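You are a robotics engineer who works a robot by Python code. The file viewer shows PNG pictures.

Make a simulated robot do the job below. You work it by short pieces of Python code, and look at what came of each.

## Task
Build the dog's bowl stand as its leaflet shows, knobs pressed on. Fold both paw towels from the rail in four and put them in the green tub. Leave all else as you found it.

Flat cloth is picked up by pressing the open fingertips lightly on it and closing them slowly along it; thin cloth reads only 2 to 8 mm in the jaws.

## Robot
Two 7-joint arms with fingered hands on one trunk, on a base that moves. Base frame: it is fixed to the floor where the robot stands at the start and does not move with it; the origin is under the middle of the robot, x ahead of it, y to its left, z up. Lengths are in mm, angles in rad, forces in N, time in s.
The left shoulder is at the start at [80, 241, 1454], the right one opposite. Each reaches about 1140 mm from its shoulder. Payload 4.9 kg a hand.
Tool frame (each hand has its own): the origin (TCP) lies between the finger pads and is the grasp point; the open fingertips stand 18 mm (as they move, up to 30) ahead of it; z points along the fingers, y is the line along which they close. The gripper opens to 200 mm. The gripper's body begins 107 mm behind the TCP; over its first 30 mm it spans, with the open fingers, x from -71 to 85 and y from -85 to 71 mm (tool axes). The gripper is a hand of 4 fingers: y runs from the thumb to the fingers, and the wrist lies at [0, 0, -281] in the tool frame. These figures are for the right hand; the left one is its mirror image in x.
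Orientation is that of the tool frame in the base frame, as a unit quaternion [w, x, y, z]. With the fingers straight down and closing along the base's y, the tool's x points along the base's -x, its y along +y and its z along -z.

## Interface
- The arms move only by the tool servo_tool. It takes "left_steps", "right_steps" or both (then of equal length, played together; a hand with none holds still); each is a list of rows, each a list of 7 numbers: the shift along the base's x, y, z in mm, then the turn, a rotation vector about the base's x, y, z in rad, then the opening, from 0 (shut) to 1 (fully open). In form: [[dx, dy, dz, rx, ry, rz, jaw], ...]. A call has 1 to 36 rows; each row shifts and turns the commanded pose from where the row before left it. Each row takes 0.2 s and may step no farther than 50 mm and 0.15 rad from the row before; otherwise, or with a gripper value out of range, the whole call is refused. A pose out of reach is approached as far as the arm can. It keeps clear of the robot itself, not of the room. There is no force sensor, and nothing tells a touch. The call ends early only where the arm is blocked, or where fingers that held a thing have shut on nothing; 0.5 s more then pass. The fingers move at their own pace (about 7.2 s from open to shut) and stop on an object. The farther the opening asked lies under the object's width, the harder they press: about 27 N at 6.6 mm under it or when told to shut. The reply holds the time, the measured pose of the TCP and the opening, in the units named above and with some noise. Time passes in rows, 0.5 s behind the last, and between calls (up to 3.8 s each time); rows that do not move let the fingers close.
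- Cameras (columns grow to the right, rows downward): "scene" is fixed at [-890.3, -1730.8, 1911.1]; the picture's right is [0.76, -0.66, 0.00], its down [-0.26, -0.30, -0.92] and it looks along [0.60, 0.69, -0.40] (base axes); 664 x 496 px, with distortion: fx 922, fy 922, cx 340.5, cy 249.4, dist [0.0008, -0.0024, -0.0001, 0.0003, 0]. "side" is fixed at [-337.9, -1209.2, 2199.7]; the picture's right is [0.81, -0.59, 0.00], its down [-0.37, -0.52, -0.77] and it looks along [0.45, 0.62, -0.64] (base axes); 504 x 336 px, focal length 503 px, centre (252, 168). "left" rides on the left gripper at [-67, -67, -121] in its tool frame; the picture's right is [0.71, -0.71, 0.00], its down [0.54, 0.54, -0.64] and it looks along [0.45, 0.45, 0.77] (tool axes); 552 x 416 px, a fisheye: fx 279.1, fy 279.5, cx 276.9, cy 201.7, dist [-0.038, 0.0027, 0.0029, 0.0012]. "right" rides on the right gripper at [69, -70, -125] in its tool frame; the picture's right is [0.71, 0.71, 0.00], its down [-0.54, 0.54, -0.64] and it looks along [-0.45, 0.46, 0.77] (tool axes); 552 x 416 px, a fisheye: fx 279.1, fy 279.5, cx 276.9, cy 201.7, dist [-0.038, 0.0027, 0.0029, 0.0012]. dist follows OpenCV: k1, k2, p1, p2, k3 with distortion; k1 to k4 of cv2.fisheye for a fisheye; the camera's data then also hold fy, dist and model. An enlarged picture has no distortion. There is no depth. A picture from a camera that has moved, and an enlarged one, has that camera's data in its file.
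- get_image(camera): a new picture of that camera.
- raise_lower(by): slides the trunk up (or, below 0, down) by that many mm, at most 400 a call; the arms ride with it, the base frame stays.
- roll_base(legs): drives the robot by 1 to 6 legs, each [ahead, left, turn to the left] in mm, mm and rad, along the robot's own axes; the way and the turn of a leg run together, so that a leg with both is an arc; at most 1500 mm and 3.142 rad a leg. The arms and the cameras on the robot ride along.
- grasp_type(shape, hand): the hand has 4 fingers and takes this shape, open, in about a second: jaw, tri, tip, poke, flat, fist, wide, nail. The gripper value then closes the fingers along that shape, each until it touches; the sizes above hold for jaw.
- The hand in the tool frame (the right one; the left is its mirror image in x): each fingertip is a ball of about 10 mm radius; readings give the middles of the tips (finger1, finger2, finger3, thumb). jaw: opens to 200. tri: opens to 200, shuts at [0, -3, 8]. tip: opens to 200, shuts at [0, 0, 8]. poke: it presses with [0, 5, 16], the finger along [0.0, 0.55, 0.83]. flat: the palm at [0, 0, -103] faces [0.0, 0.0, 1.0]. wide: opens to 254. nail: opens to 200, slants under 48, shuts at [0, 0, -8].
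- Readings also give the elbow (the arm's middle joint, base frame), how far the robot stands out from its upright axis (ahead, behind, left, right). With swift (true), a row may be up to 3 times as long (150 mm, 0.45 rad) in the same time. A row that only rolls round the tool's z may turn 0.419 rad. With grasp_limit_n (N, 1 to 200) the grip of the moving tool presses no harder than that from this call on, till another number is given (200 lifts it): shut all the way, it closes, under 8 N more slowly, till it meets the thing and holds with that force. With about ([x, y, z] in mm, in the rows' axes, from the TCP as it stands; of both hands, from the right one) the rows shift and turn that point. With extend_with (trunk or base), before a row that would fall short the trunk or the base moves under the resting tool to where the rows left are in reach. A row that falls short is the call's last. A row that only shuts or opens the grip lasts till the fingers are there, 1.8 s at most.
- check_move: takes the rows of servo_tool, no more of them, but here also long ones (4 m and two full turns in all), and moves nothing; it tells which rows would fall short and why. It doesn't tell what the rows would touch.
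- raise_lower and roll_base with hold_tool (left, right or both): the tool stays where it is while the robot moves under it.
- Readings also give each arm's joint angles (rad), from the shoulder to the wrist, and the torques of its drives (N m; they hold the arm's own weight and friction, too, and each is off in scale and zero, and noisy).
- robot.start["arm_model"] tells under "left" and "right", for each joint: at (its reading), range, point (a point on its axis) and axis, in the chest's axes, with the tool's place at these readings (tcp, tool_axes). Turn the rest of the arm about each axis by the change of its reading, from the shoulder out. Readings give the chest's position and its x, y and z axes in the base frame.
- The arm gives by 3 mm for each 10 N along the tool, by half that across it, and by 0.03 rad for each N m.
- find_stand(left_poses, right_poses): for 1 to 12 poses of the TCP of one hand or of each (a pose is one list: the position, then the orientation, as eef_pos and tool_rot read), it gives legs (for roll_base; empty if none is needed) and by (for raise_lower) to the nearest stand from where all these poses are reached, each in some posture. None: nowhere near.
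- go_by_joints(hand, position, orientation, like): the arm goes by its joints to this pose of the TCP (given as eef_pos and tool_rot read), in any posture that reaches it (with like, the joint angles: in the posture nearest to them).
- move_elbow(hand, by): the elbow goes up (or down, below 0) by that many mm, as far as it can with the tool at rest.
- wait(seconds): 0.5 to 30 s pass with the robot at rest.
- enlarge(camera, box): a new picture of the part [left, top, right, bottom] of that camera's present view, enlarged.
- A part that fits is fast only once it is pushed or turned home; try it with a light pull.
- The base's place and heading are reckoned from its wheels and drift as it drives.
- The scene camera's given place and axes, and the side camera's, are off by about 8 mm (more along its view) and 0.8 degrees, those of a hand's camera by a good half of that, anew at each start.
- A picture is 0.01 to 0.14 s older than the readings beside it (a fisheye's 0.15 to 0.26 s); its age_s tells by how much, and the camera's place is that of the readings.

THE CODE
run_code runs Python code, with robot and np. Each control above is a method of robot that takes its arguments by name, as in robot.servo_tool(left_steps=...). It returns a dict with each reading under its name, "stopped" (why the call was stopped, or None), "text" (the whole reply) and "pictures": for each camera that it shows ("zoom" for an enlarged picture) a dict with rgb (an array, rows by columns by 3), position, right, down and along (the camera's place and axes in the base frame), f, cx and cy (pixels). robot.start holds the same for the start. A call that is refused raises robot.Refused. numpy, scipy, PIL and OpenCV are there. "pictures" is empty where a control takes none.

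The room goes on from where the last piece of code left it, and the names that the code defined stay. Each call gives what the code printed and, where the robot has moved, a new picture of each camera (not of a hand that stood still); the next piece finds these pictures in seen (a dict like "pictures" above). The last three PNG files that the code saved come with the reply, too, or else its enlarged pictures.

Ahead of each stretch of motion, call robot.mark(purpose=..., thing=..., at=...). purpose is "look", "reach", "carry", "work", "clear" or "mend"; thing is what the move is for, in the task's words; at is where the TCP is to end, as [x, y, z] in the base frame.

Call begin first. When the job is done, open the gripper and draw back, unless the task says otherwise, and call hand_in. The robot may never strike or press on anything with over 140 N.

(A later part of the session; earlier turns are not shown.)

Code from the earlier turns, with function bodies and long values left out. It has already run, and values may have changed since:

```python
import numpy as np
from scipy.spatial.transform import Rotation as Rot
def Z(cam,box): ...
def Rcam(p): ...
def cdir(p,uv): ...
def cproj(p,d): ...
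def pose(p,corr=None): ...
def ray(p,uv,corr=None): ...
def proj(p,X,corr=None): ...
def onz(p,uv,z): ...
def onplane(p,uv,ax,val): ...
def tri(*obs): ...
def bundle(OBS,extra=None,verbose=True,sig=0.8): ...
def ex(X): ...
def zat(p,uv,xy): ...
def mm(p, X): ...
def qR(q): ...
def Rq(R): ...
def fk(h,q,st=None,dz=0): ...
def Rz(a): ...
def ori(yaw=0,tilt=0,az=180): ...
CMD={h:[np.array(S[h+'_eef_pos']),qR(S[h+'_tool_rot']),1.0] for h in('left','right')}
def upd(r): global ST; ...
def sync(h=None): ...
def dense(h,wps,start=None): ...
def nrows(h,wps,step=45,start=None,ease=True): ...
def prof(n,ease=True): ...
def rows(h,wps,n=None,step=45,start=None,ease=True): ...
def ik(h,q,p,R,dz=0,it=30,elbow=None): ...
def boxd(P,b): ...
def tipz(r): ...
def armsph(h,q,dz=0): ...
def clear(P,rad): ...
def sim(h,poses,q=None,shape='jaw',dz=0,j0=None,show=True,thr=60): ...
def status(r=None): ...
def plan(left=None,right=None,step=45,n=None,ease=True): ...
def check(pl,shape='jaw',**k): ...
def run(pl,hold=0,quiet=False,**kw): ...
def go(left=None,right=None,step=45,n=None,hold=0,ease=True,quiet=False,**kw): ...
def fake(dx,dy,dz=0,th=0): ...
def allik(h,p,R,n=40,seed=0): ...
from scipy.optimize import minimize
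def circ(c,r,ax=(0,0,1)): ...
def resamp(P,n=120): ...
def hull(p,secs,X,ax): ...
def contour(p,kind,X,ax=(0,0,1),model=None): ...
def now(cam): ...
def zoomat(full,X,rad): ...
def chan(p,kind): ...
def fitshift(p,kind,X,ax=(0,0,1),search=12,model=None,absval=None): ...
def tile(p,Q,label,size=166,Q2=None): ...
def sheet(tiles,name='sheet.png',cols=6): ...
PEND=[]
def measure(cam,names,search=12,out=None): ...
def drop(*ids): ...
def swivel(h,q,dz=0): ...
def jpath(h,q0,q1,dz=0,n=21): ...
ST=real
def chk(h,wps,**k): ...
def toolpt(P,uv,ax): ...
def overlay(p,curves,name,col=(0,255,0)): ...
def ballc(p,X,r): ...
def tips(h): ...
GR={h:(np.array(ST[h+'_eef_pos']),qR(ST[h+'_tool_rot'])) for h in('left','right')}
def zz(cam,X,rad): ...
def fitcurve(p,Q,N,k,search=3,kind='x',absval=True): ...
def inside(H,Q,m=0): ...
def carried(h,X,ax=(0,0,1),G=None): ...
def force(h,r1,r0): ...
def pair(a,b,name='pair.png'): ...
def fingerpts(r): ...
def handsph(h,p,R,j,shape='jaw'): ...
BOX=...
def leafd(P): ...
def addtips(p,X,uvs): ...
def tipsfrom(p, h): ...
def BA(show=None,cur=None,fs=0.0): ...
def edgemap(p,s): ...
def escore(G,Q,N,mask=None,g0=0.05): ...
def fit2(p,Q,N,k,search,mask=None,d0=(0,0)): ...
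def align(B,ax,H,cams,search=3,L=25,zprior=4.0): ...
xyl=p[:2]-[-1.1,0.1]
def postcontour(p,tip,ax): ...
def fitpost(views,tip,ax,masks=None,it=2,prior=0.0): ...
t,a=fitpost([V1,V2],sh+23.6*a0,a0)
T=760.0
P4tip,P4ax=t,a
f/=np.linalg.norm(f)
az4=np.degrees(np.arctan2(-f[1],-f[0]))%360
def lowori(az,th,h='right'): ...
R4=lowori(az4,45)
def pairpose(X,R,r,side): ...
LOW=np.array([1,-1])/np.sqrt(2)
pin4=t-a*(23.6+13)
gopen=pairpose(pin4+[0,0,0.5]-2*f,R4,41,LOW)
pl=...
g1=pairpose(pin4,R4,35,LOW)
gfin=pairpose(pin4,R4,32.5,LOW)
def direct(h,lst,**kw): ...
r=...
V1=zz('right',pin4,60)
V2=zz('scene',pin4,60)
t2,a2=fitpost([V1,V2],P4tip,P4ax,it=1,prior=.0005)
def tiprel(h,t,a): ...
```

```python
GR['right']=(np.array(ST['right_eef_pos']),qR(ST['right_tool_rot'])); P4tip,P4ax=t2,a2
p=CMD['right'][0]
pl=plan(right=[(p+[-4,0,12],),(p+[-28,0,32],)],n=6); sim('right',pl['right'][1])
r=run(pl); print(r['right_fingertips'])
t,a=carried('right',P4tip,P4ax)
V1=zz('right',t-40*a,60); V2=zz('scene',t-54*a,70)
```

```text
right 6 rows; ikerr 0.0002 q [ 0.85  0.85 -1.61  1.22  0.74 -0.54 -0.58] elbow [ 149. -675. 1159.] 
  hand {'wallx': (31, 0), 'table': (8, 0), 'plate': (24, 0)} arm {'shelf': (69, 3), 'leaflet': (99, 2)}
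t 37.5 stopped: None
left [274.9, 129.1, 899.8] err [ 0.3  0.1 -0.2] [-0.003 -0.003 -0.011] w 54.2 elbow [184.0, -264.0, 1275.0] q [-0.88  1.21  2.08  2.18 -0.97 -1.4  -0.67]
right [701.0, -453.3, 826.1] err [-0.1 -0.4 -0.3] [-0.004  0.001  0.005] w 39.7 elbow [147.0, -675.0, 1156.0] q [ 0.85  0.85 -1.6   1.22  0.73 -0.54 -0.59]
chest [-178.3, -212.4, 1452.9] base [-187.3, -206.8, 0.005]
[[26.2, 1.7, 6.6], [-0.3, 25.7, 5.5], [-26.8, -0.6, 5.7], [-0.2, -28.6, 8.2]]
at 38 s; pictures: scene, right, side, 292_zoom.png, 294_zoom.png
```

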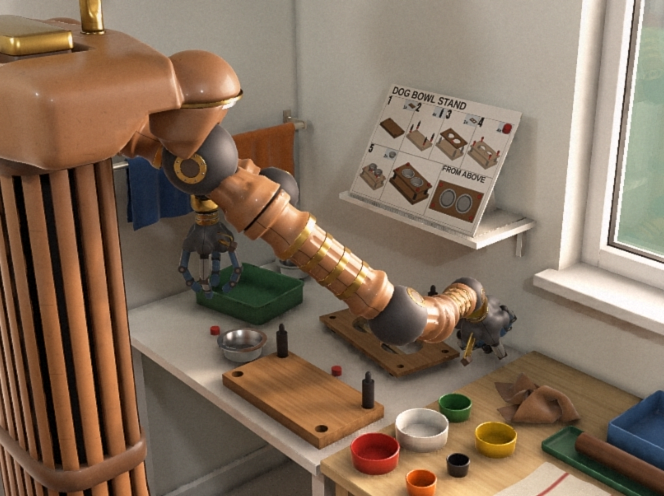

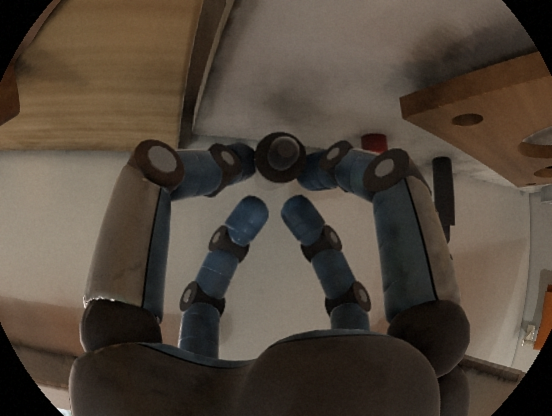

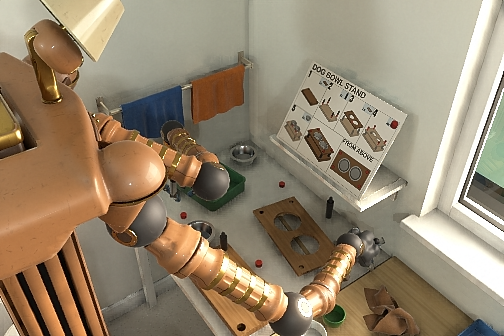

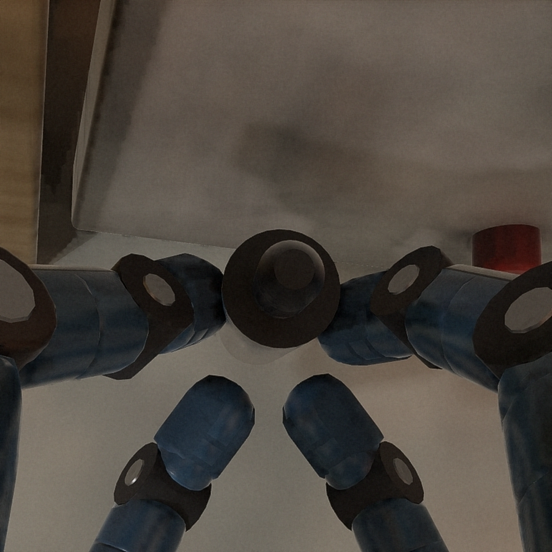

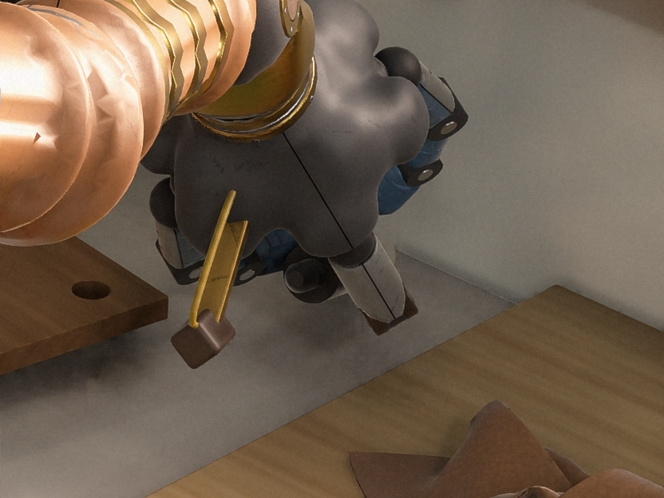

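```python
t,a=fitpost([V1,V2],t+[1,1,3],a+[0,0,.1],it=2,prior=.0003); print(t,a,t-107.6*a)
GR['right']=(np.array(ST['right_eef_pos']),qR(ST['right_tool_rot'])); P4tip,P4ax=t,a
robot.mark(purpose='carry',thing='third post into the base board',at=[166,-439,850])
wps=[((620,-455,870),lowori(205,36)),((470,-470,915),lowori(215,12)),((380,-490,935),lowori(225,-8))]
pl=plan(right=wps,step=32); sim('right',pl['right'][1]); print(len(pl['right'][0]))
Ft=[(p+R@GR['right'][1].T@(t-107.6*a-GR['right'][0])).round() for p,R,j in pl['right'][1]]; print(Ft)
```

```text
[ 658.545 -468.769  810.656] [-0.907 -0.392  0.153] [ 756.157 -426.58   794.231]
right 14 rows; ikerr 0.0 q [ 1.    1.23 -1.87  1.92  1.18 -1.56 -0.57] elbow [ 153. -781. 1293.] 
  hand {'table': (44, 0), 'plate': (35, 0)} arm {'shelf': (70, 0)}
14
[array([ 743., -426.,  801.]), array([ 714., -426.,  813.]), array([ 685., -427.,  824.]), array([ 654., -428.,  832.]), array([ 621., -430.,  838.]), array([ 588., -433.,  843.]), array([ 555., -437.,  848.]), array([ 521., -442.,  852.]), array([ 490., -448.,  856.]), array([ 462., -454.,  859.]), array([ 435., -461.,  862.]), array([ 410., -469.,  865.]), array([ 393., -475.,  866.]), array([ 385., -478.,  867.])]
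at 38 s; pictures: fp.png
```

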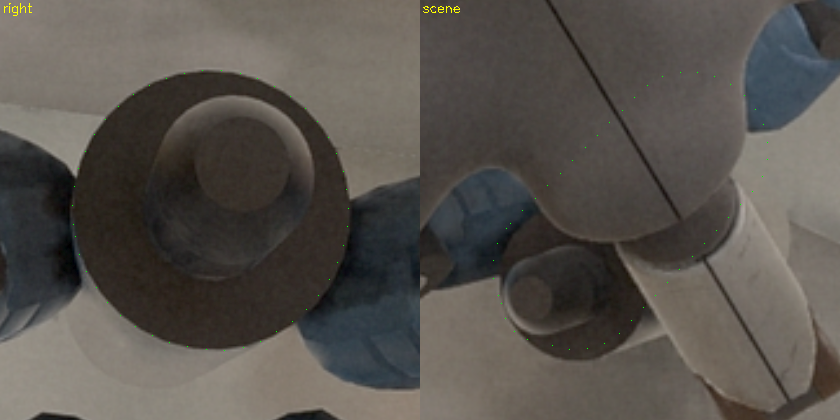

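```python
wps=[((620,-452,875),lowori(205,34)),((450,-445,930),lowori(215,0))]
r=go(right=wps,step=30); print(r['right_fingertips'])
t,a=carried('right',P4tip,P4ax)
V1=zz('right',t-40*a,70); V2=zz('scene',t-54*a,80); V3=zz('side',t-54*a,80)
```

```text
t 40.4 stopped: None
left [274.6, 129.0, 900.0] err [0. 0. 0.] [-0.003 -0.003 -0.011] w 54.2 elbow [184.0, -264.0, 1275.0] q [-0.88  1.21  2.08  2.18 -0.97 -1.4  -0.67]
right [449.2, -445.6, 930.3] err [-0.8 -0.6  0.3] [-0.002  0.     0.004] w 39.7 elbow [171.0, -751.0, 1265.0] q [ 0.93  1.15 -1.77  1.8   1.11 -1.49 -0.46]
chest [-178.8, -212.6, 1453.3] base [-187.3, -206.8, 0.005]
[[28.8, 0.4, 9.0], [-0.1, 28.9, 7.5], [-29.9, 0.0, 8.0], [-0.2, -28.6, 8.2]]
at 40 s; pictures: scene, right, side, 298_zoom.png, 300_zoom.png, 302_zoom.png
```

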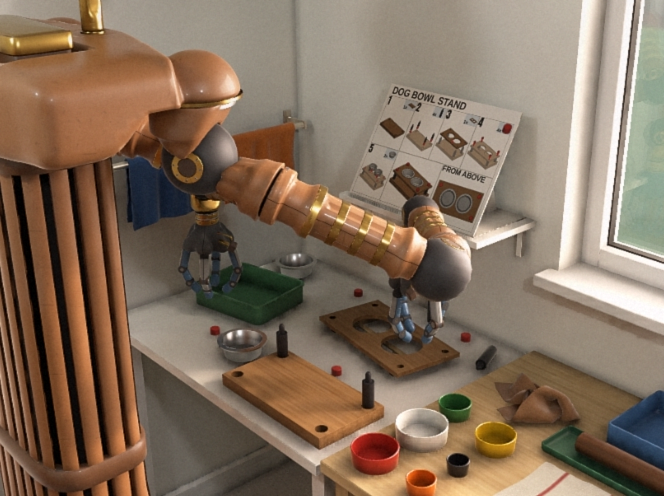

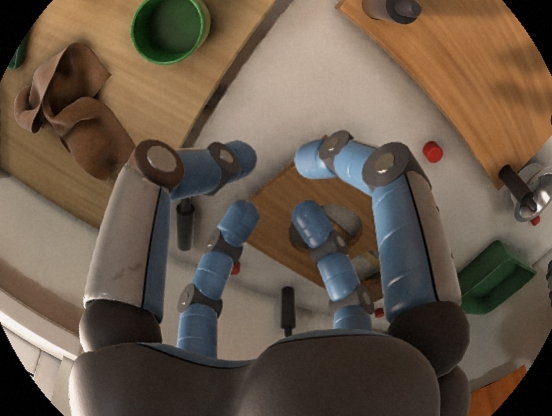

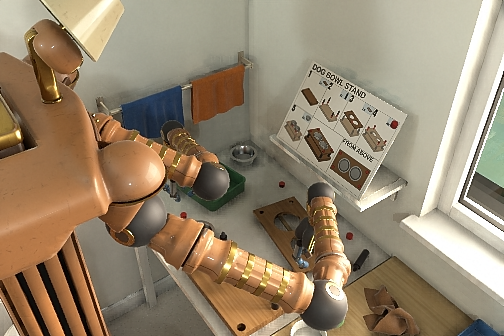

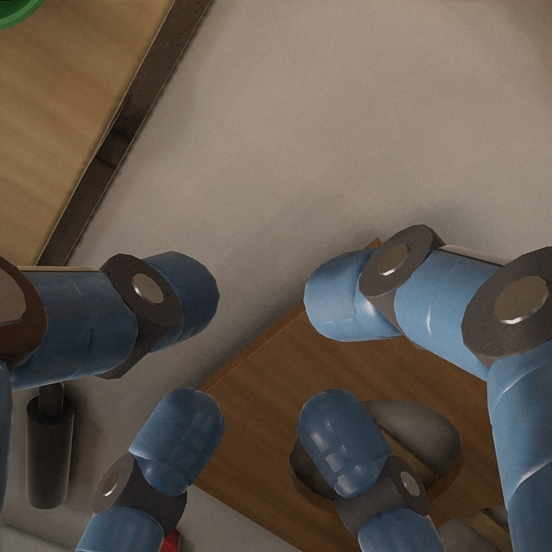

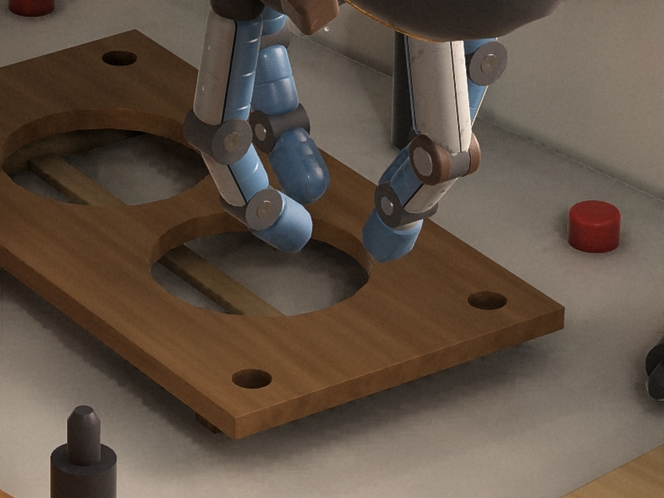

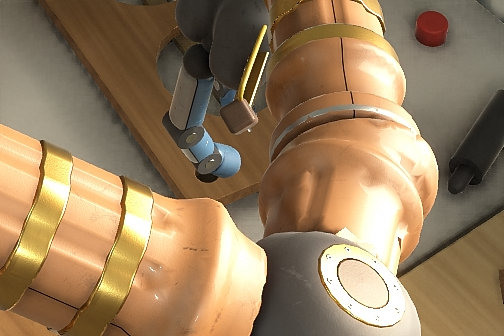

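```python
c0=onz(now('scene'),(486,358),773.3); print(c0)
V1=zz('right',c0,70); V2=zz('scene',c0,70); V3=zz('side',c0,70)
```

```text
[ 686.382 -454.501  773.3  ]
at 40 s; pictures: 306_zoom.png, 308_zoom.png, 310_zoom.png
```

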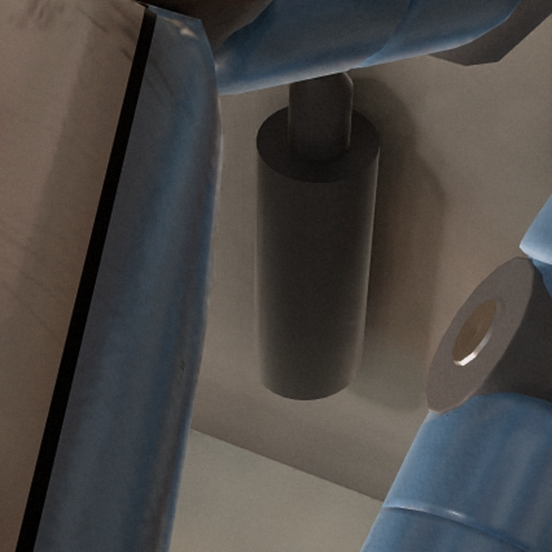

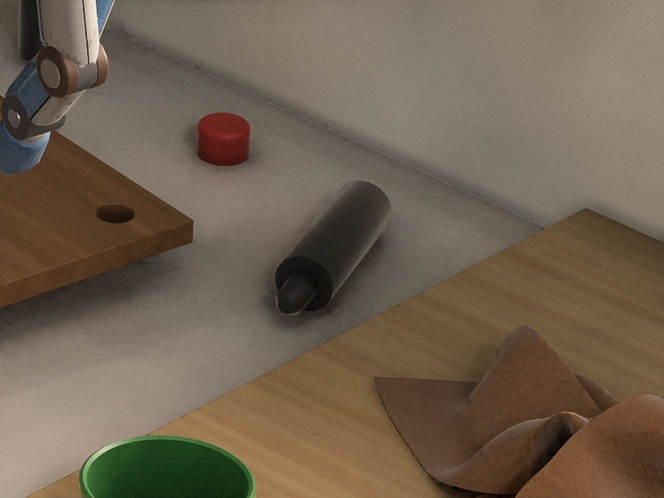

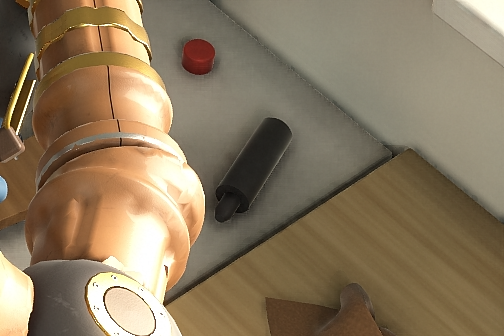

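```python
sh=onz(V2,(304,283),773.5); ft=onz(V2,(364,207),773.5); a0=(sh-ft)/np.linalg.norm(sh-ft)
t,a=fitpost([V1,V2,V3],sh+23.6*a0,a0,it=1); print(t,a,'shoulder',t-23.6*a,'foot',t-107.6*a)
P4tip,P4ax=t,a
print('table edge',onz(V3,(392,155),T),onz(V3,(168,298),T),onz(V3,(410,148),T))
az4=np.degrees(np.arctan2(a[1],a[0]))%360; print(az4)
def tiltabout(R,axis,deg): return Rot.from_rotvec(np.array(axis)/np.linalg.norm(axis)*np.radians(deg)).as_matrix()@R
ah=np.r_[a[:2],0]
for s in (50,56,62):
  for tl_ in (0,5,10,15):
    for fw in (0,6):
        R=tiltabout(lowori(az4,fw),-ah,tl_); c=t-s*a; c[2]=773.5; g=c-8*R[:,2]
        print(s,tl_,fw,(g-281*R[:,2]).round(),{k:round(float(v),1) for k,v in clear(*handsph('right',g,R,.29)).items() if v<25})
```

```text
[ 631.282 -473.652  771.205] [-0.935 -0.355  0.003] shoulder [ 653.348 -465.282  771.128] foot [ 731.887 -435.492  770.85 ]
table edge [ 795.802 -502.468  760.   ] [ 554.884 -500.855  760.   ] [ 812.903 -505.809  760.   ]
200.77212850689497
50 0 0 [ 678. -456. 1062.] {'shelf': 0.5, 'table': 3.0, 'plate': 4.1}
50 0 6 [ 650. -467. 1061.] {'shelf': 2.1, 'table': 0.1, 'plate': 3.6}
50 5 0 [ 687. -479. 1061.] {'shelf': 1.6, 'table': 0.6, 'plate': 5.7}
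50 5 6 [ 659. -490. 1060.] {'shelf': 3.4, 'table': -2.3, 'plate': 6.3}
50 10 0 [ 696. -503. 1058.] {'shelf': 8.2, 'table': -1.8, 'plate': 8.1}
50 10 6 [ 667. -513. 1057.] {'shelf': 14.5, 'table': -4.6, 'plate': 9.5}
50 15 0 [ 705. -526. 1053.] {'table': -4.1, 'sill': 18.2, 'plate': 11.0}
50 15 6 [ 676. -536. 1051.] {'table': -6.9, 'plate': 12.4}
56 0 0 [ 684. -454. 1062.] {'shelf': 0.5, 'table': 3.0, 'plate': 7.4}
56 0 6 [ 655. -465. 1061.] {'shelf': 2.1, 'table': 0.1, 'plate': 6.3}
56 5 0 [ 693. -477. 1061.] {'shelf': 1.6, 'table': 0.6, 'plate': 8.7}
56 5 6 [ 664. -488. 1060.] {'shelf': 3.2, 'table': -2.3, 'plate': 8.6}
56 10 0 [ 701. -501. 1058.] {'shelf': 7.5, 'table': -1.8, 'plate': 10.7}
56 10 6 [ 673. -511. 1057.] {'shelf': 13.4, 'table': -4.6, 'plate': 11.1}
56 15 0 [ 710. -524. 1053.] {'shelf': 23.8, 'table': -4.1, 'sill': 13.0, 'plate': 12.5}
56 15 6 [ 682. -534. 1051.] {'table': -6.9, 'plate': 13.4}
62 0 0 [ 689. -452. 1062.] {'shelf': 0.5, 'table': 3.0, 'plate': 11.8}
62 0 6 [ 661. -462. 1061.] {'shelf': 2.1, 'table': 0.1, 'plate': 10.4}
62 5 0 [ 698. -475. 1061.] {'shelf': 1.6, 'table': 0.6, 'plate': 12.7}
62 5 6 [ 670. -486. 1060.] {'shelf': 3.2, 'table': -2.3, 'plate': 12.2}
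62 10 0 [ 707. -499. 1058.] {'shelf': 6.8, 'table': -1.8, 'sill': 22.9, 'plate': 13.8}
62 10 6 [ 679. -509. 1057.] {'shelf': 12.3, 'table': -4.6, 'plate': 13.7}
62 15 0 [ 716. -522. 1053.] {'shelf': 22.4, 'wallx': 24.2, 'table': -4.1, 'sill': 8.1, 'plate': 15.2}
62 15 6 [ 687. -532. 1051.] {'table': -6.9, 'plate': 15.8}
at 40 s; pictures: fp.png
```

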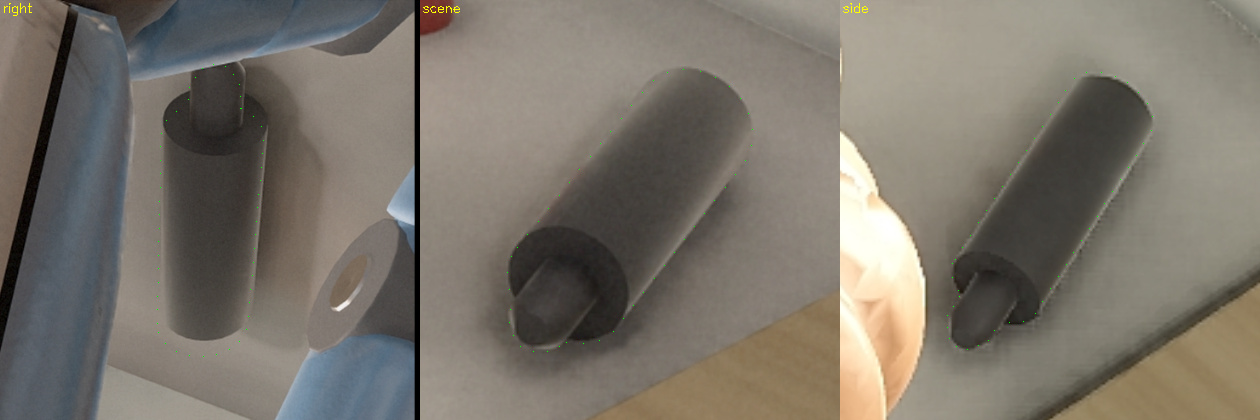

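```python
def fitlying(views,tip,ax,z=773.7):
    th=np.arctan2(ax[1],ax[0]); Gs=[edgemap(p,1.5) for p in views]
    def unp(x): a=np.array([np.cos(th+x[2]/54),np.sin(th+x[2]/54),0]); return np.r_[tip[:2]+x[:2],z],a
    f=lambda x:-sum(escore(G,*postcontour(p,*unp(x)),None,g0=.08) for p,G in zip(views,Gs))
    x=minimize(f,np.zeros(3),method='Nelder-Mead',options=dict(initial_simplex=np.vstack([np.zeros(3),np.eye(3)]))).x
    return unp(x)
t,a=fitlying([V2,V3],t+[-2.4,-2.6,0],a); print(t,a)
sheet([tile(p,postcontour(p,t,a)[0],p['cam'],420) for p in (V1,V2,V3)],'fp.png'); P4tip,P4ax=t,a
sc=now('scene'); print('green bowl',tri((sc,(455.5,402)),(now('right'),(172,24))), [onz(sc,uv,T+15).round() for uv in[(497,385),(521,374),(505,420),(578,420)]])
robot.mark(purpose='mend',thing='the dropped post',at=(t-13*a+[0,0,8]).tolist())
r=upd(robot.grasp_type(shape='tip',hand='right')); CMD['right'][2]=1.0; print(r['right_fingertips'],r['right_width'])
```

```text
[ 628.781 -476.425  773.7  ] [-0.934 -0.356  0.   ]
green bowl (array([ 424.067, -582.967,  813.35 ]), [5.3, 5.3]) [array([ 605., -558.,  775.]), array([ 687., -563.,  775.]), array([ 503., -666.,  775.]), array([ 622., -773.,  775.])]
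[[136.8, -0.4, -5.8], [-0.1, 107.0, 8.7], [-137.3, 0.5, -6.5], [-0.2, -106.2, 9.3]] 190.3
at 41 s; pictures: scene, right, side, fp.png
```

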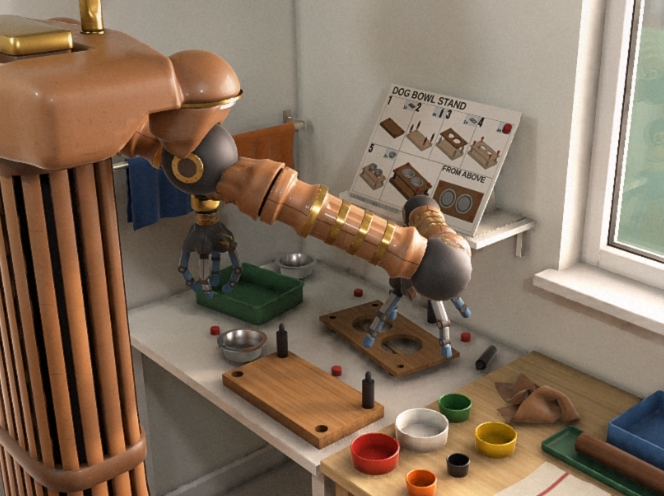

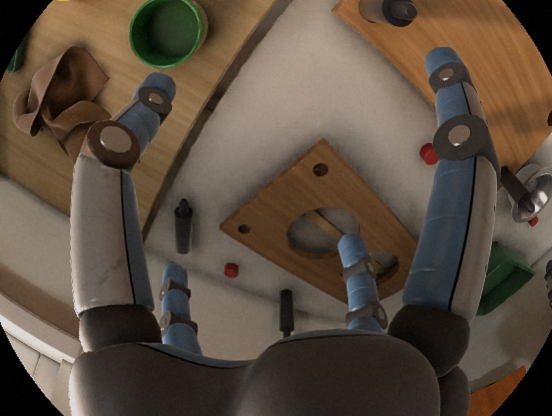

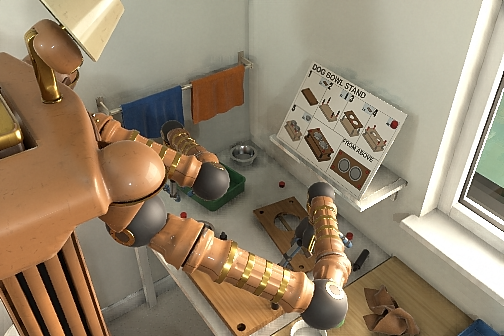

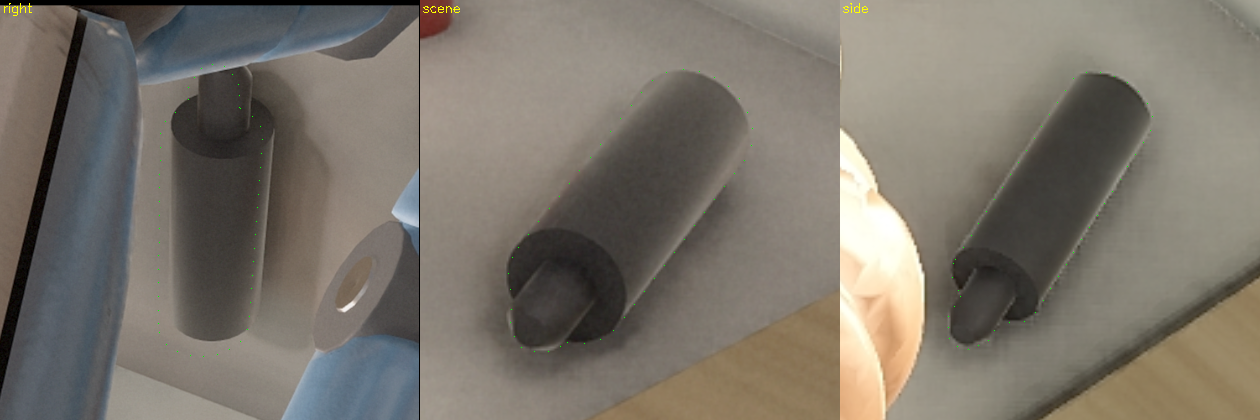

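```python
BOX['gbowl']=([378,-630,T],[470,-537,816]); BOX['rag']=([495,-800,T],[720,-555,835]); BOX['shelf']=([589,-486,1100.5],[805,-13,1117])
BOX['plate']=([450,-395,T],[690,-27,792]); BOX['plate2']=([560,-416,T],[640,-380,792])
def handsph(h,p,R,j,shape='jaw'):
    r=10+100*j; L=[]
    for k,(cx,cy) in enumerate([(1,0),(0,1),(-1,0),(0,-1)]):
        F=np.array([[146,-12,10.5],[126,-33,11],[98,-62,12],[59,-105,13]]) if (shape in('tip','nail') and cy==0) else fingerpts(r)
        for i in range(3):
            for t in (0,.33,.67):
                q,z_,rad=F[i]+(F[i+1]-F[i])*t; L.append([cx*q,cy*q,z_,rad])
        L.append([cx*52,cy*52,-122,20])
    L+=[[0,0,-140,45],[0,0,-190,30],[0,0,-235,34],[0,0,-281,36]]
    sx=1 if h=='right' else -1
    L+=[[sx*74,-74,-135,17],[sx*55,-55,-150,10]]
    L=np.array(L); return L[:,:3]@R.T+p,L[:,3]
def sim(h,poses,q=None,shape='jaw',dz=0,j0=None,show=True,thr=40):
    q=np.array(ST[h+'_joint angles']) if q is None else q; mh={};ma={};worst=0
    j=ST[h+'_width']/200 if j0 is None else j0
    for i,(p,R,jt) in enumerate(poses):
        j+=np.clip(jt-j,-.055,.055)
        q,e=ik(h,q,p,R,dz); worst=max(worst,e)
        for m,c in((mh,clear(*handsph(h,p,R,j,shape))),(ma,clear(*armsph(h,q,dz)))):
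            for n,v in c.items():
                if n not in m or v<m[n][0]: m[n]=(round(float(v)),i)
    if show: print(h,len(poses),'rows; ikerr',round(worst,4),'q',q.round(2),'elbow',fk(h,q,dz=dz)[2][3].round(),'\n  hand',{n:v for n,v in mh.items() if v[0]<thr},'arm',{n:v for n,v in ma.items() if v[0]<thr+40})
    return q
az4=np.degrees(np.arctan2(a[1],a[0]))%360; ah=a.copy()
def Rp(side,back=2): return tiltabout(ori(az4-180,back,az4),-ah,side)
c=t-13*a; c[2]=774.5
gP=c-8*Rp(12)[:,2]; hov=c+[0,0,32]-8*Rp(17)[:,2]
wps=[((540,-475,890),Rp(14),.16),(hov,Rp(17),.16)]
rw,ps=rows('right',wps+[(gP,Rp(12),.16)],n=18); sim('right',ps,shape='tip'); print((gP-281*Rp(12)[:,2]).round())
```

```text
right 18 rows; ikerr 0.0003 q [ 0.37  1.07 -1.53  0.5   1.51 -1.16 -1.85] elbow [ 275. -555. 1239.] 
  hand {'shelf': (14, 10), 'wallx': (9, 15), 'table': (-1, 17), 'plate': (29, 17), 'gbowl': (26, 17), 'rag': (-5, 15), 'plate2': (9, 17)} arm {'shelf': (12, 17), 'sill': (75, 17), 'leaflet': (40, 17)}
[ 653. -531. 1057.]
at 41 s; pictures: none, as the robot has not moved
```

```python
print('rag peak',tri((V2,(527,328)),(V3,(353,286))),'flap',tri((V2,(375,377)),(V3,(266,298))))
real=ST
for dz in(-100,-160):
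    ST=fake(0,0,dz); ST['right_eef_pos']=(np.array(real['right_eef_pos'])+[0,0,dz]).tolist()
    q,e=ik('right',real['right_joint angles'],np.array(real['right_eef_pos']),qR(real['right_tool_rot']))
    sim('right',ps,q=q,shape='tip')
    q,e=ik('left',real['left_joint angles'],np.array(real['left_eef_pos']),qR(real['left_tool_rot'])); print(q,fk('left',q)[2][3],e)
ST=real
P,rad=handsph('right',gP,Rp(12),.16,'tip'); print(P[P[:,1]<-520].round())
```

```text
rag peak (array([ 643.032, -597.355,  809.486]), [2.7, 2.7]) flap (array([ 599.226, -553.853,  782.965]), [0.4, 0.4])
right 18 rows; ikerr 0.0002 q [ 0.56  1.14 -1.53  0.89  1.42 -1.31 -1.63] elbow [ 262. -632. 1170.] 
  hand {'shelf': (14, 10), 'wallx': (9, 15), 'table': (-1, 17), 'plate': (29, 17), 'gbowl': (26, 17), 'rag': (-5, 15), 'plate2': (9, 17)} arm {'shelf': (21, 17), 'sill': (75, 17), 'leaflet': (45, 11)}
[-0.868  1.344  1.925  2.31  -1.161 -1.475 -0.729] [ 204.209 -273.447 1239.229] 2.16129950085057e-07
right 18 rows; ikerr 0.0002 q [ 0.61  1.18 -1.47  1.01  1.4  -1.4  -1.56] elbow [ 259. -654. 1028.] 
  hand {'shelf': (14, 10), 'wallx': (9, 15), 'table': (-1, 17), 'plate': (29, 17), 'gbowl': (26, 17), 'rag': (-5, 15), 'plate2': (9, 17)} arm {'shelf': (35, 9), 'sill': (59, 15), 'leaflet': (67, 9)}
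[-0.858  1.561  1.599  2.405 -1.541 -1.562 -0.773] [ 218.792 -279.526 1188.108] 6.943456681559231e-07
[[ 505. -527.  789.]
 [ 512. -526.  796.]
 [ 518. -525.  803.]
 [ 525. -524.  810.]
 [ 534. -523.  820.]
 [ 543. -522.  830.]
 [ 552. -520.  840.]
 [ 661. -526.  792.]
 [ 664. -536.  803.]
 [ 667. -546.  813.]
 [ 667. -547.  833.]
 [ 666. -548.  853.]
 [ 664. -546.  891.]
 [ 651. -522. 1012.]
 [ 653. -531. 1057.]
 [ 603. -595.  896.]
 [ 615. -574.  916.]]
at 41 s; pictures: none, as the robot has not moved
```

```python
BOX['rag']=([590,-800,T],[720,-570,835])
r=upd(robot.raise_lower(by=-110,hold_tool='both')); status(); sync()
wps=[((535,-475,890),Rp(15),.16),(hov,Rp(17),.16)]
pl=plan(right=wps,n=16); sim('right',pl['right'][1],shape='tip')
r=run(pl); print(r['right_fingertips'])
V1=zz('right',t-40*a,70); V2=zz('scene',t-54*a,70)
```

```text
t 43.7 stopped: None
left [274.5, 129.2, 900.7] err [-0.1  0.2  0.7] [-0.003 -0.003 -0.011] w 54.2 elbow [199.0, -276.0, 1222.0] q [-0.88  1.32  1.89  2.32 -1.16 -1.52 -0.72]
right [449.0, -445.4, 931.0] err [-1.  -0.4  1. ] [-0.004  0.002  0.004] w 198.7 elbow [185.0, -767.0, 1212.0] q [ 0.92  1.27 -1.64  1.91  1.26 -1.61 -0.41]
chest [-179.1, -212.4, 1345.8] base [-187.3, -206.8, 0.005]
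right 16 rows; ikerr 0.0 q [ 0.58  1.16 -1.46  0.89  1.49 -1.38 -1.67] elbow [ 262. -642. 1173.] 
  hand {'shelf': (18, 10), 'wallx': (9, 15), 'table': (28, 15), 'gbowl': (16, 13), 'rag': (9, 15), 'plate2': (29, 15)} arm {'shelf': (26, 11), 'leaflet': (49, 11)}
t 47.3 stopped: None
left [274.6, 129.2, 900.2] err [ 0.1  0.  -0.5] [0. 0. 0.] w 54.2 elbow [199.0, -276.0, 1221.0] q [-0.88  1.32  1.89  2.33 -1.16 -1.52 -0.72]
right [641.5, -473.7, 813.2] err [-0.   0.4 -0.9] [-0.001  0.     0.001] w 32.5 elbow [262.0, -647.0, 1173.0] q [ 0.59  1.17 -1.48  0.91  1.5  -1.38 -1.66]
chest [-178.0, -212.1, 1343.5] base [-187.3, -206.8, 0.005]
[[142.8, 0.5, -11.2], [0.0, 24.3, 7.0], [-146.0, 0.0, -13.4], [0.2, -25.9, 8.8]]
at 47 s; pictures: scene, right, side, 318_zoom.png, 320_zoom.png
```

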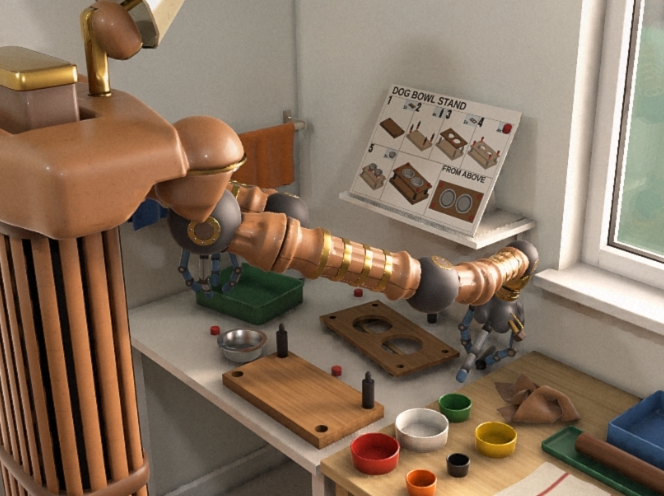

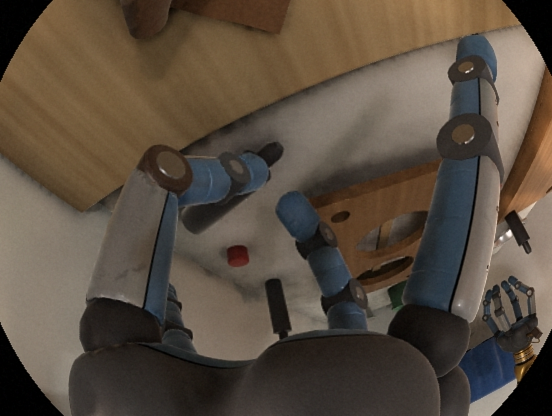

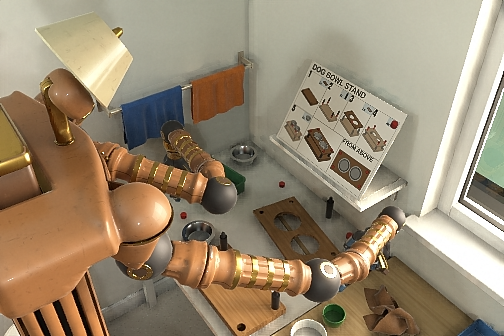

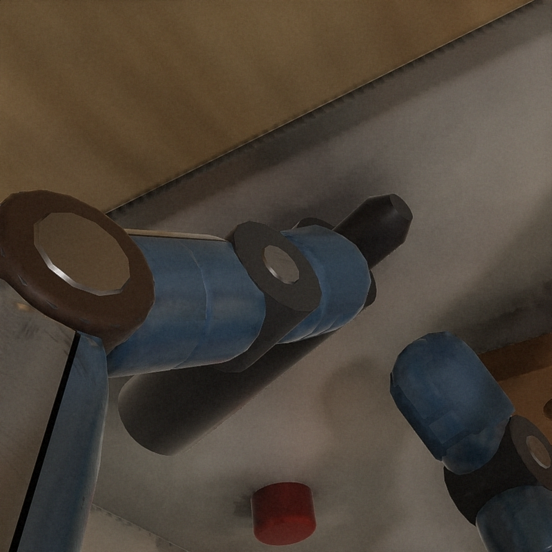

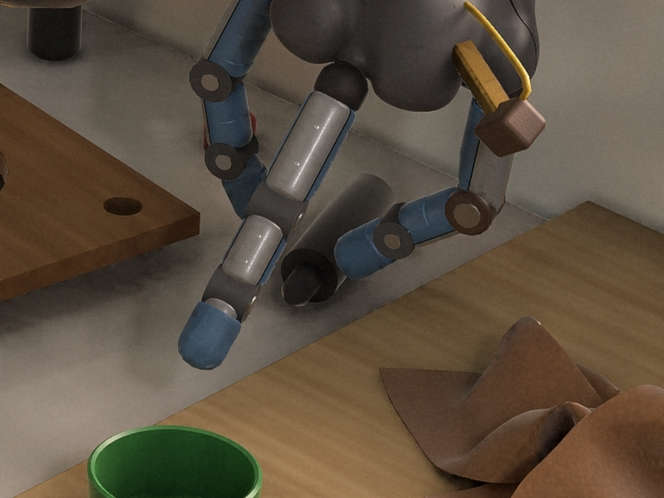

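```python
t3,a3=fitlying([V1,V2],t,a); print(t3,a3, t3-t)
sheet([tile(p,postcontour(p,t3,a3)[0],p['cam'],520,Q2=postcontour(p,t,a)[0][::3]) for p in (V1,V2)],'fp.png')
print(onz(V1,(402,208),773.7), tri((V1,(402,208)),(V2,(291,295))))
```

```text
[ 629.531 -474.871  773.7  ] [-0.934 -0.357  0.   ] [0.75  1.554 0.   ]
[ 630.166 -473.996  773.7  ] (array([ 630.025, -474.83 ,  774.5  ]), [0.1, 0.1])
at 47 s; pictures: fp.png
```

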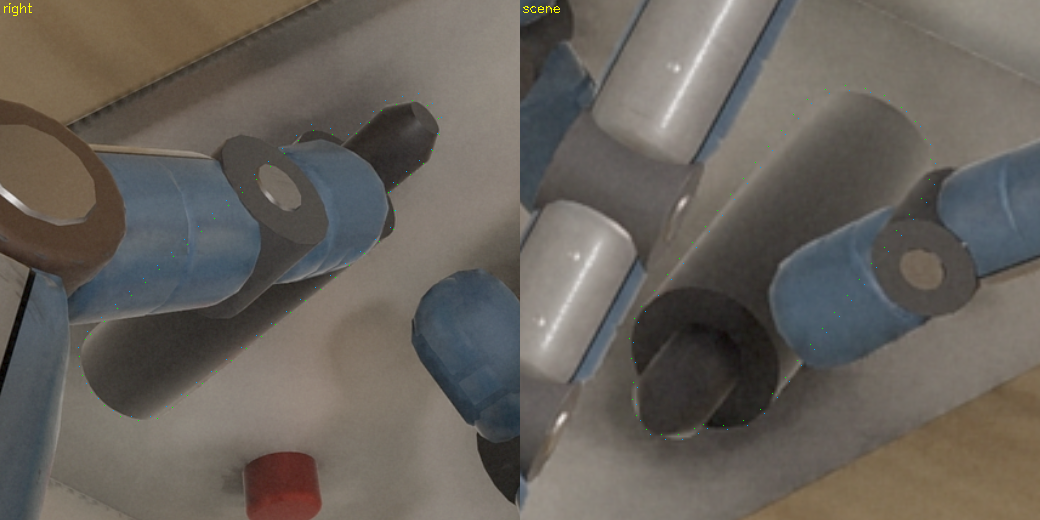

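```python
t=np.array([629.8,-474.8,773.9]); a=a3; c=t-12.8*a
RP=Rp(11.5)
g_o=np.r_[c[:2],776.3]-8*RP[:,2]; g_c=np.r_[c[:2],773.3]-8*RP[:,2]
pl=plan(right=[(g_o,RP,.14)],n=4); sim('right',pl['right'][1],shape='tip')
rw,ps=pl['right']; 
rw+=[[0,0,-1.5,0,0,0,.09],[0,0,-1.5,0,0,0,0.],[0,0,0,0,0,0,0.]]; ps.append((g_c,RP,0.))
r=run(pl,grasp_limit_n=15); print(r['right_fingertips'])
V1=zz('right',c,45); V2=zz('scene',t-30*a,50)
```

```text
right 4 rows; ikerr 0.0001 q [ 0.57  1.16 -1.53  0.92  1.42 -1.32 -1.6 ] elbow [ 263. -637. 1166.] 
  hand {'shelf': (23, 3), 'wallx': (9, 0), 'table': (1, 3), 'plate': (29, 3), 'gbowl': (26, 0), 'rag': (11, 0), 'plate2': (9, 3)} arm {'shelf': (15, 3), 'sill': (76, 2), 'leaflet': (46, 3)}
t 49.2 stopped: None
left [274.4, 129.2, 900.1] err [-0.1  0.  -0.6] [0. 0. 0.] w 54.2 elbow [199.0, -276.0, 1221.0] q [-0.88  1.32  1.89  2.33 -1.16 -1.52 -0.72]
right [642.6, -471.4, 781.6] err [0.5 0.4 0.5] [-0.002  0.003  0.004] w 11.8 elbow [265.0, -636.0, 1167.0] q [ 0.56  1.16 -1.54  0.91  1.43 -1.31 -1.61]
chest [-178.5, -212.0, 1343.6] base [-187.3, -206.8, 0.005]
[[142.8, 0.5, -11.2], [0.7, 15.3, 8.0], [-143.7, 0.5, -11.3], [-0.6, -14.8, 8.5]]
at 49 s; pictures: scene, right, side, 324_zoom.png, 326_zoom.png
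```

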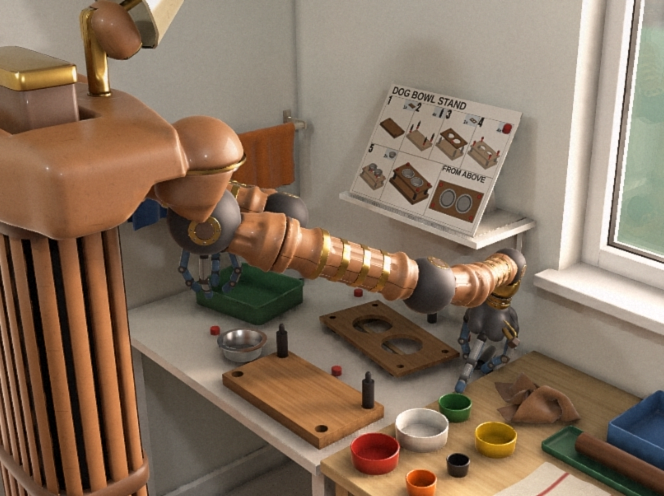

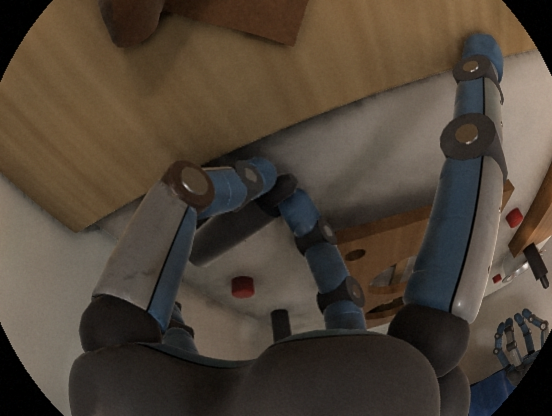

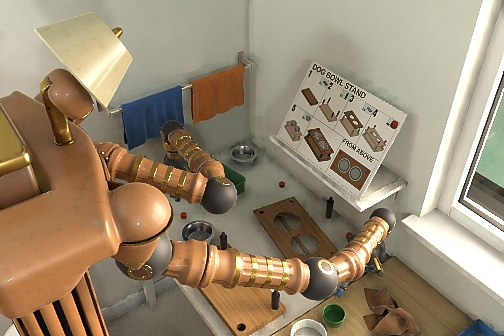

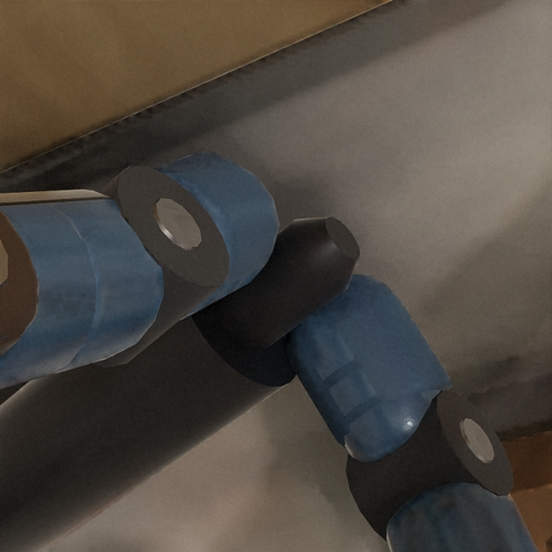

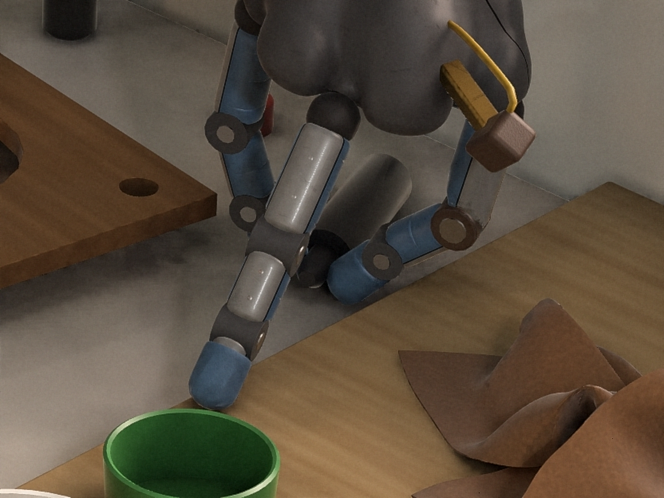

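```python
GR['right']=(np.array(ST['right_eef_pos']),qR(ST['right_tool_rot'])); P4tip,P4ax=t,a
robot.mark(purpose='carry',thing='third post into the base board',at=[166,-439,870])
wps=[((632,-474,812),Rp(17)),((545,-472,880),Rp(15)),((450,-460,905),Rp(0,0))]
pl=plan(right=wps,step=25); sim('right',pl['right'][1],shape='tip')
r=run(pl)
c=np.array(ST['right_eef_pos'])-[0,0,45]
V1=zz('right',c,70); V2=zz('scene',c,80); V3=zz('side',c,80)
```

```text
right 12 rows; ikerr 0.0 q [ 0.95  1.3  -1.7   1.89  1.27 -1.53 -0.97] elbow [ 179. -774. 1218.] 
  hand {'shelf': (15, 5), 'wallx': (12, 0), 'table': (12, 0), 'gbowl': (16, 2), 'rag': (16, 0), 'plate2': (21, 0)} arm {'shelf': (20, 0), 'sill': (78, 0), 'leaflet': (46, 4)}
t 52.0 stopped: None
left [274.5, 129.1, 900.2] err [ 0.  -0.1 -0.5] [0.003 0.001 0.   ] w 54.2 elbow [200.0, -276.0, 1221.0] q [-0.88  1.32  1.89  2.32 -1.16 -1.52 -0.72]
right [450.4, -460.3, 904.3] err [ 0.4 -0.3 -0.7] [ 0.005 -0.003 -0.002] w 12.4 elbow [176.0, -776.0, 1213.0] q [ 0.95  1.28 -1.7   1.89  1.25 -1.53 -0.97]
chest [-179.1, -212.5, 1344.4] base [-187.3, -206.8, 0.005]
at 52 s; pictures: scene, right, side, 330_zoom.png, 332_zoom.png, 334_zoom.png
```

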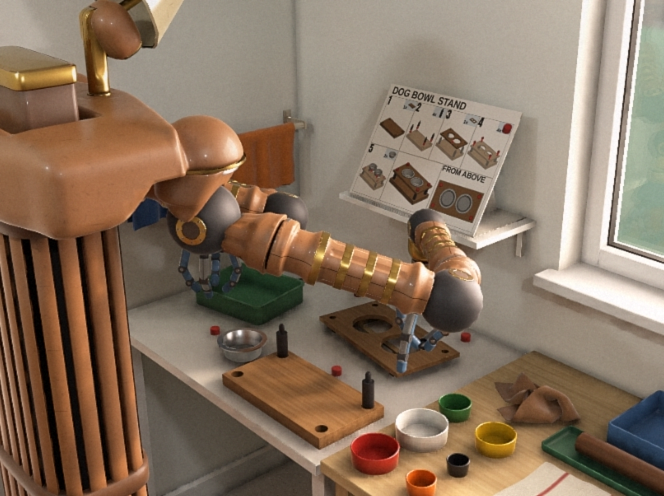

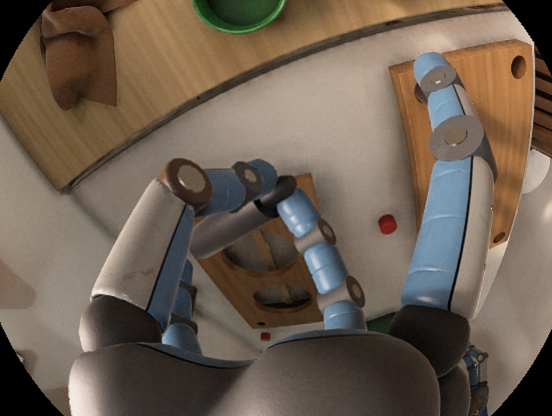

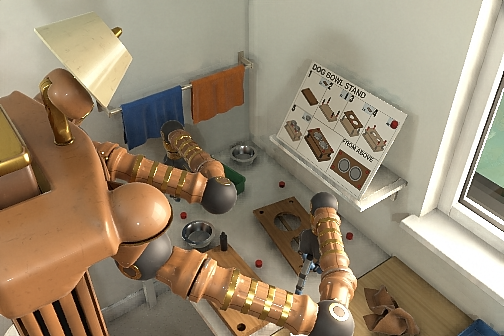

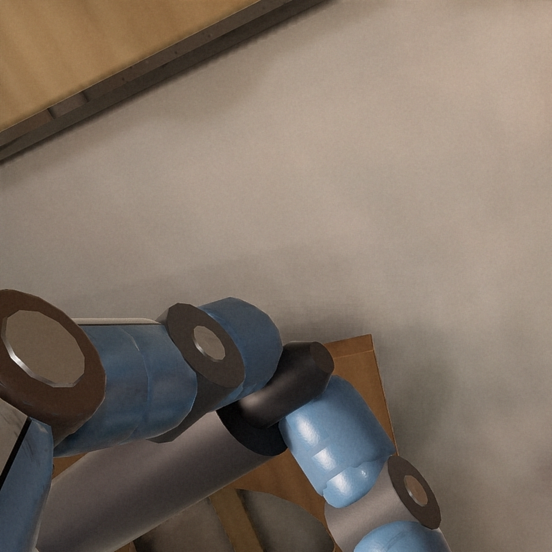

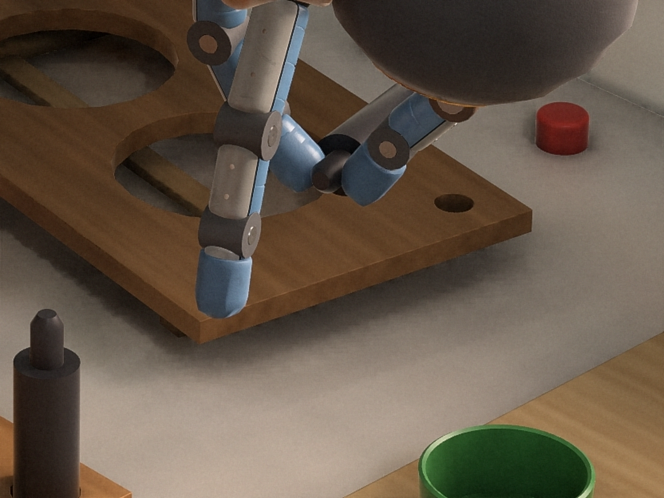

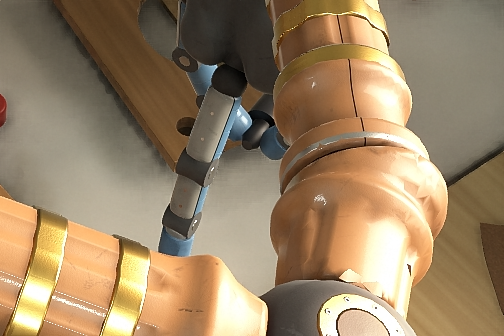

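```python
r=go(right=[((440,-455,877),)],n=3,quiet=True)
r=go(right=[(None,None,0)],n=1,hold=4,grasp_limit_n=3); print(r['right_fingertips'])
c=np.array(ST['right_eef_pos'])-[0,0,45]
V1=zz('right',c,70); V2=zz('scene',c,80)
```

```text
t 54.6 stopped: None
left [274.5, 129.2, 900.2] err [ 0.   0.  -0.5] [0. 0. 0.] w 54.2 elbow [200.0, -276.0, 1221.0] q [-0.88  1.32  1.89  2.32 -1.16 -1.52 -0.72]
right [440.6, -454.7, 876.4] err [ 0.6  0.3 -0.6] [ 0.006 -0.001 -0.   ] w 13.3 elbow [171.0, -773.0, 1196.0] q [ 0.96  1.25 -1.74  1.89  1.21 -1.51 -0.96]
chest [-179.0, -212.5, 1344.4] base [-187.3, -206.8, 0.005]
[[126.2, -0.2, -0.8], [-0.5, 15.9, 7.4], [-127.5, 0.0, 0.1], [-0.3, -12.9, 7.0]]
at 55 s; pictures: scene, right, side, 339_zoom.png, 341_zoom.png
```

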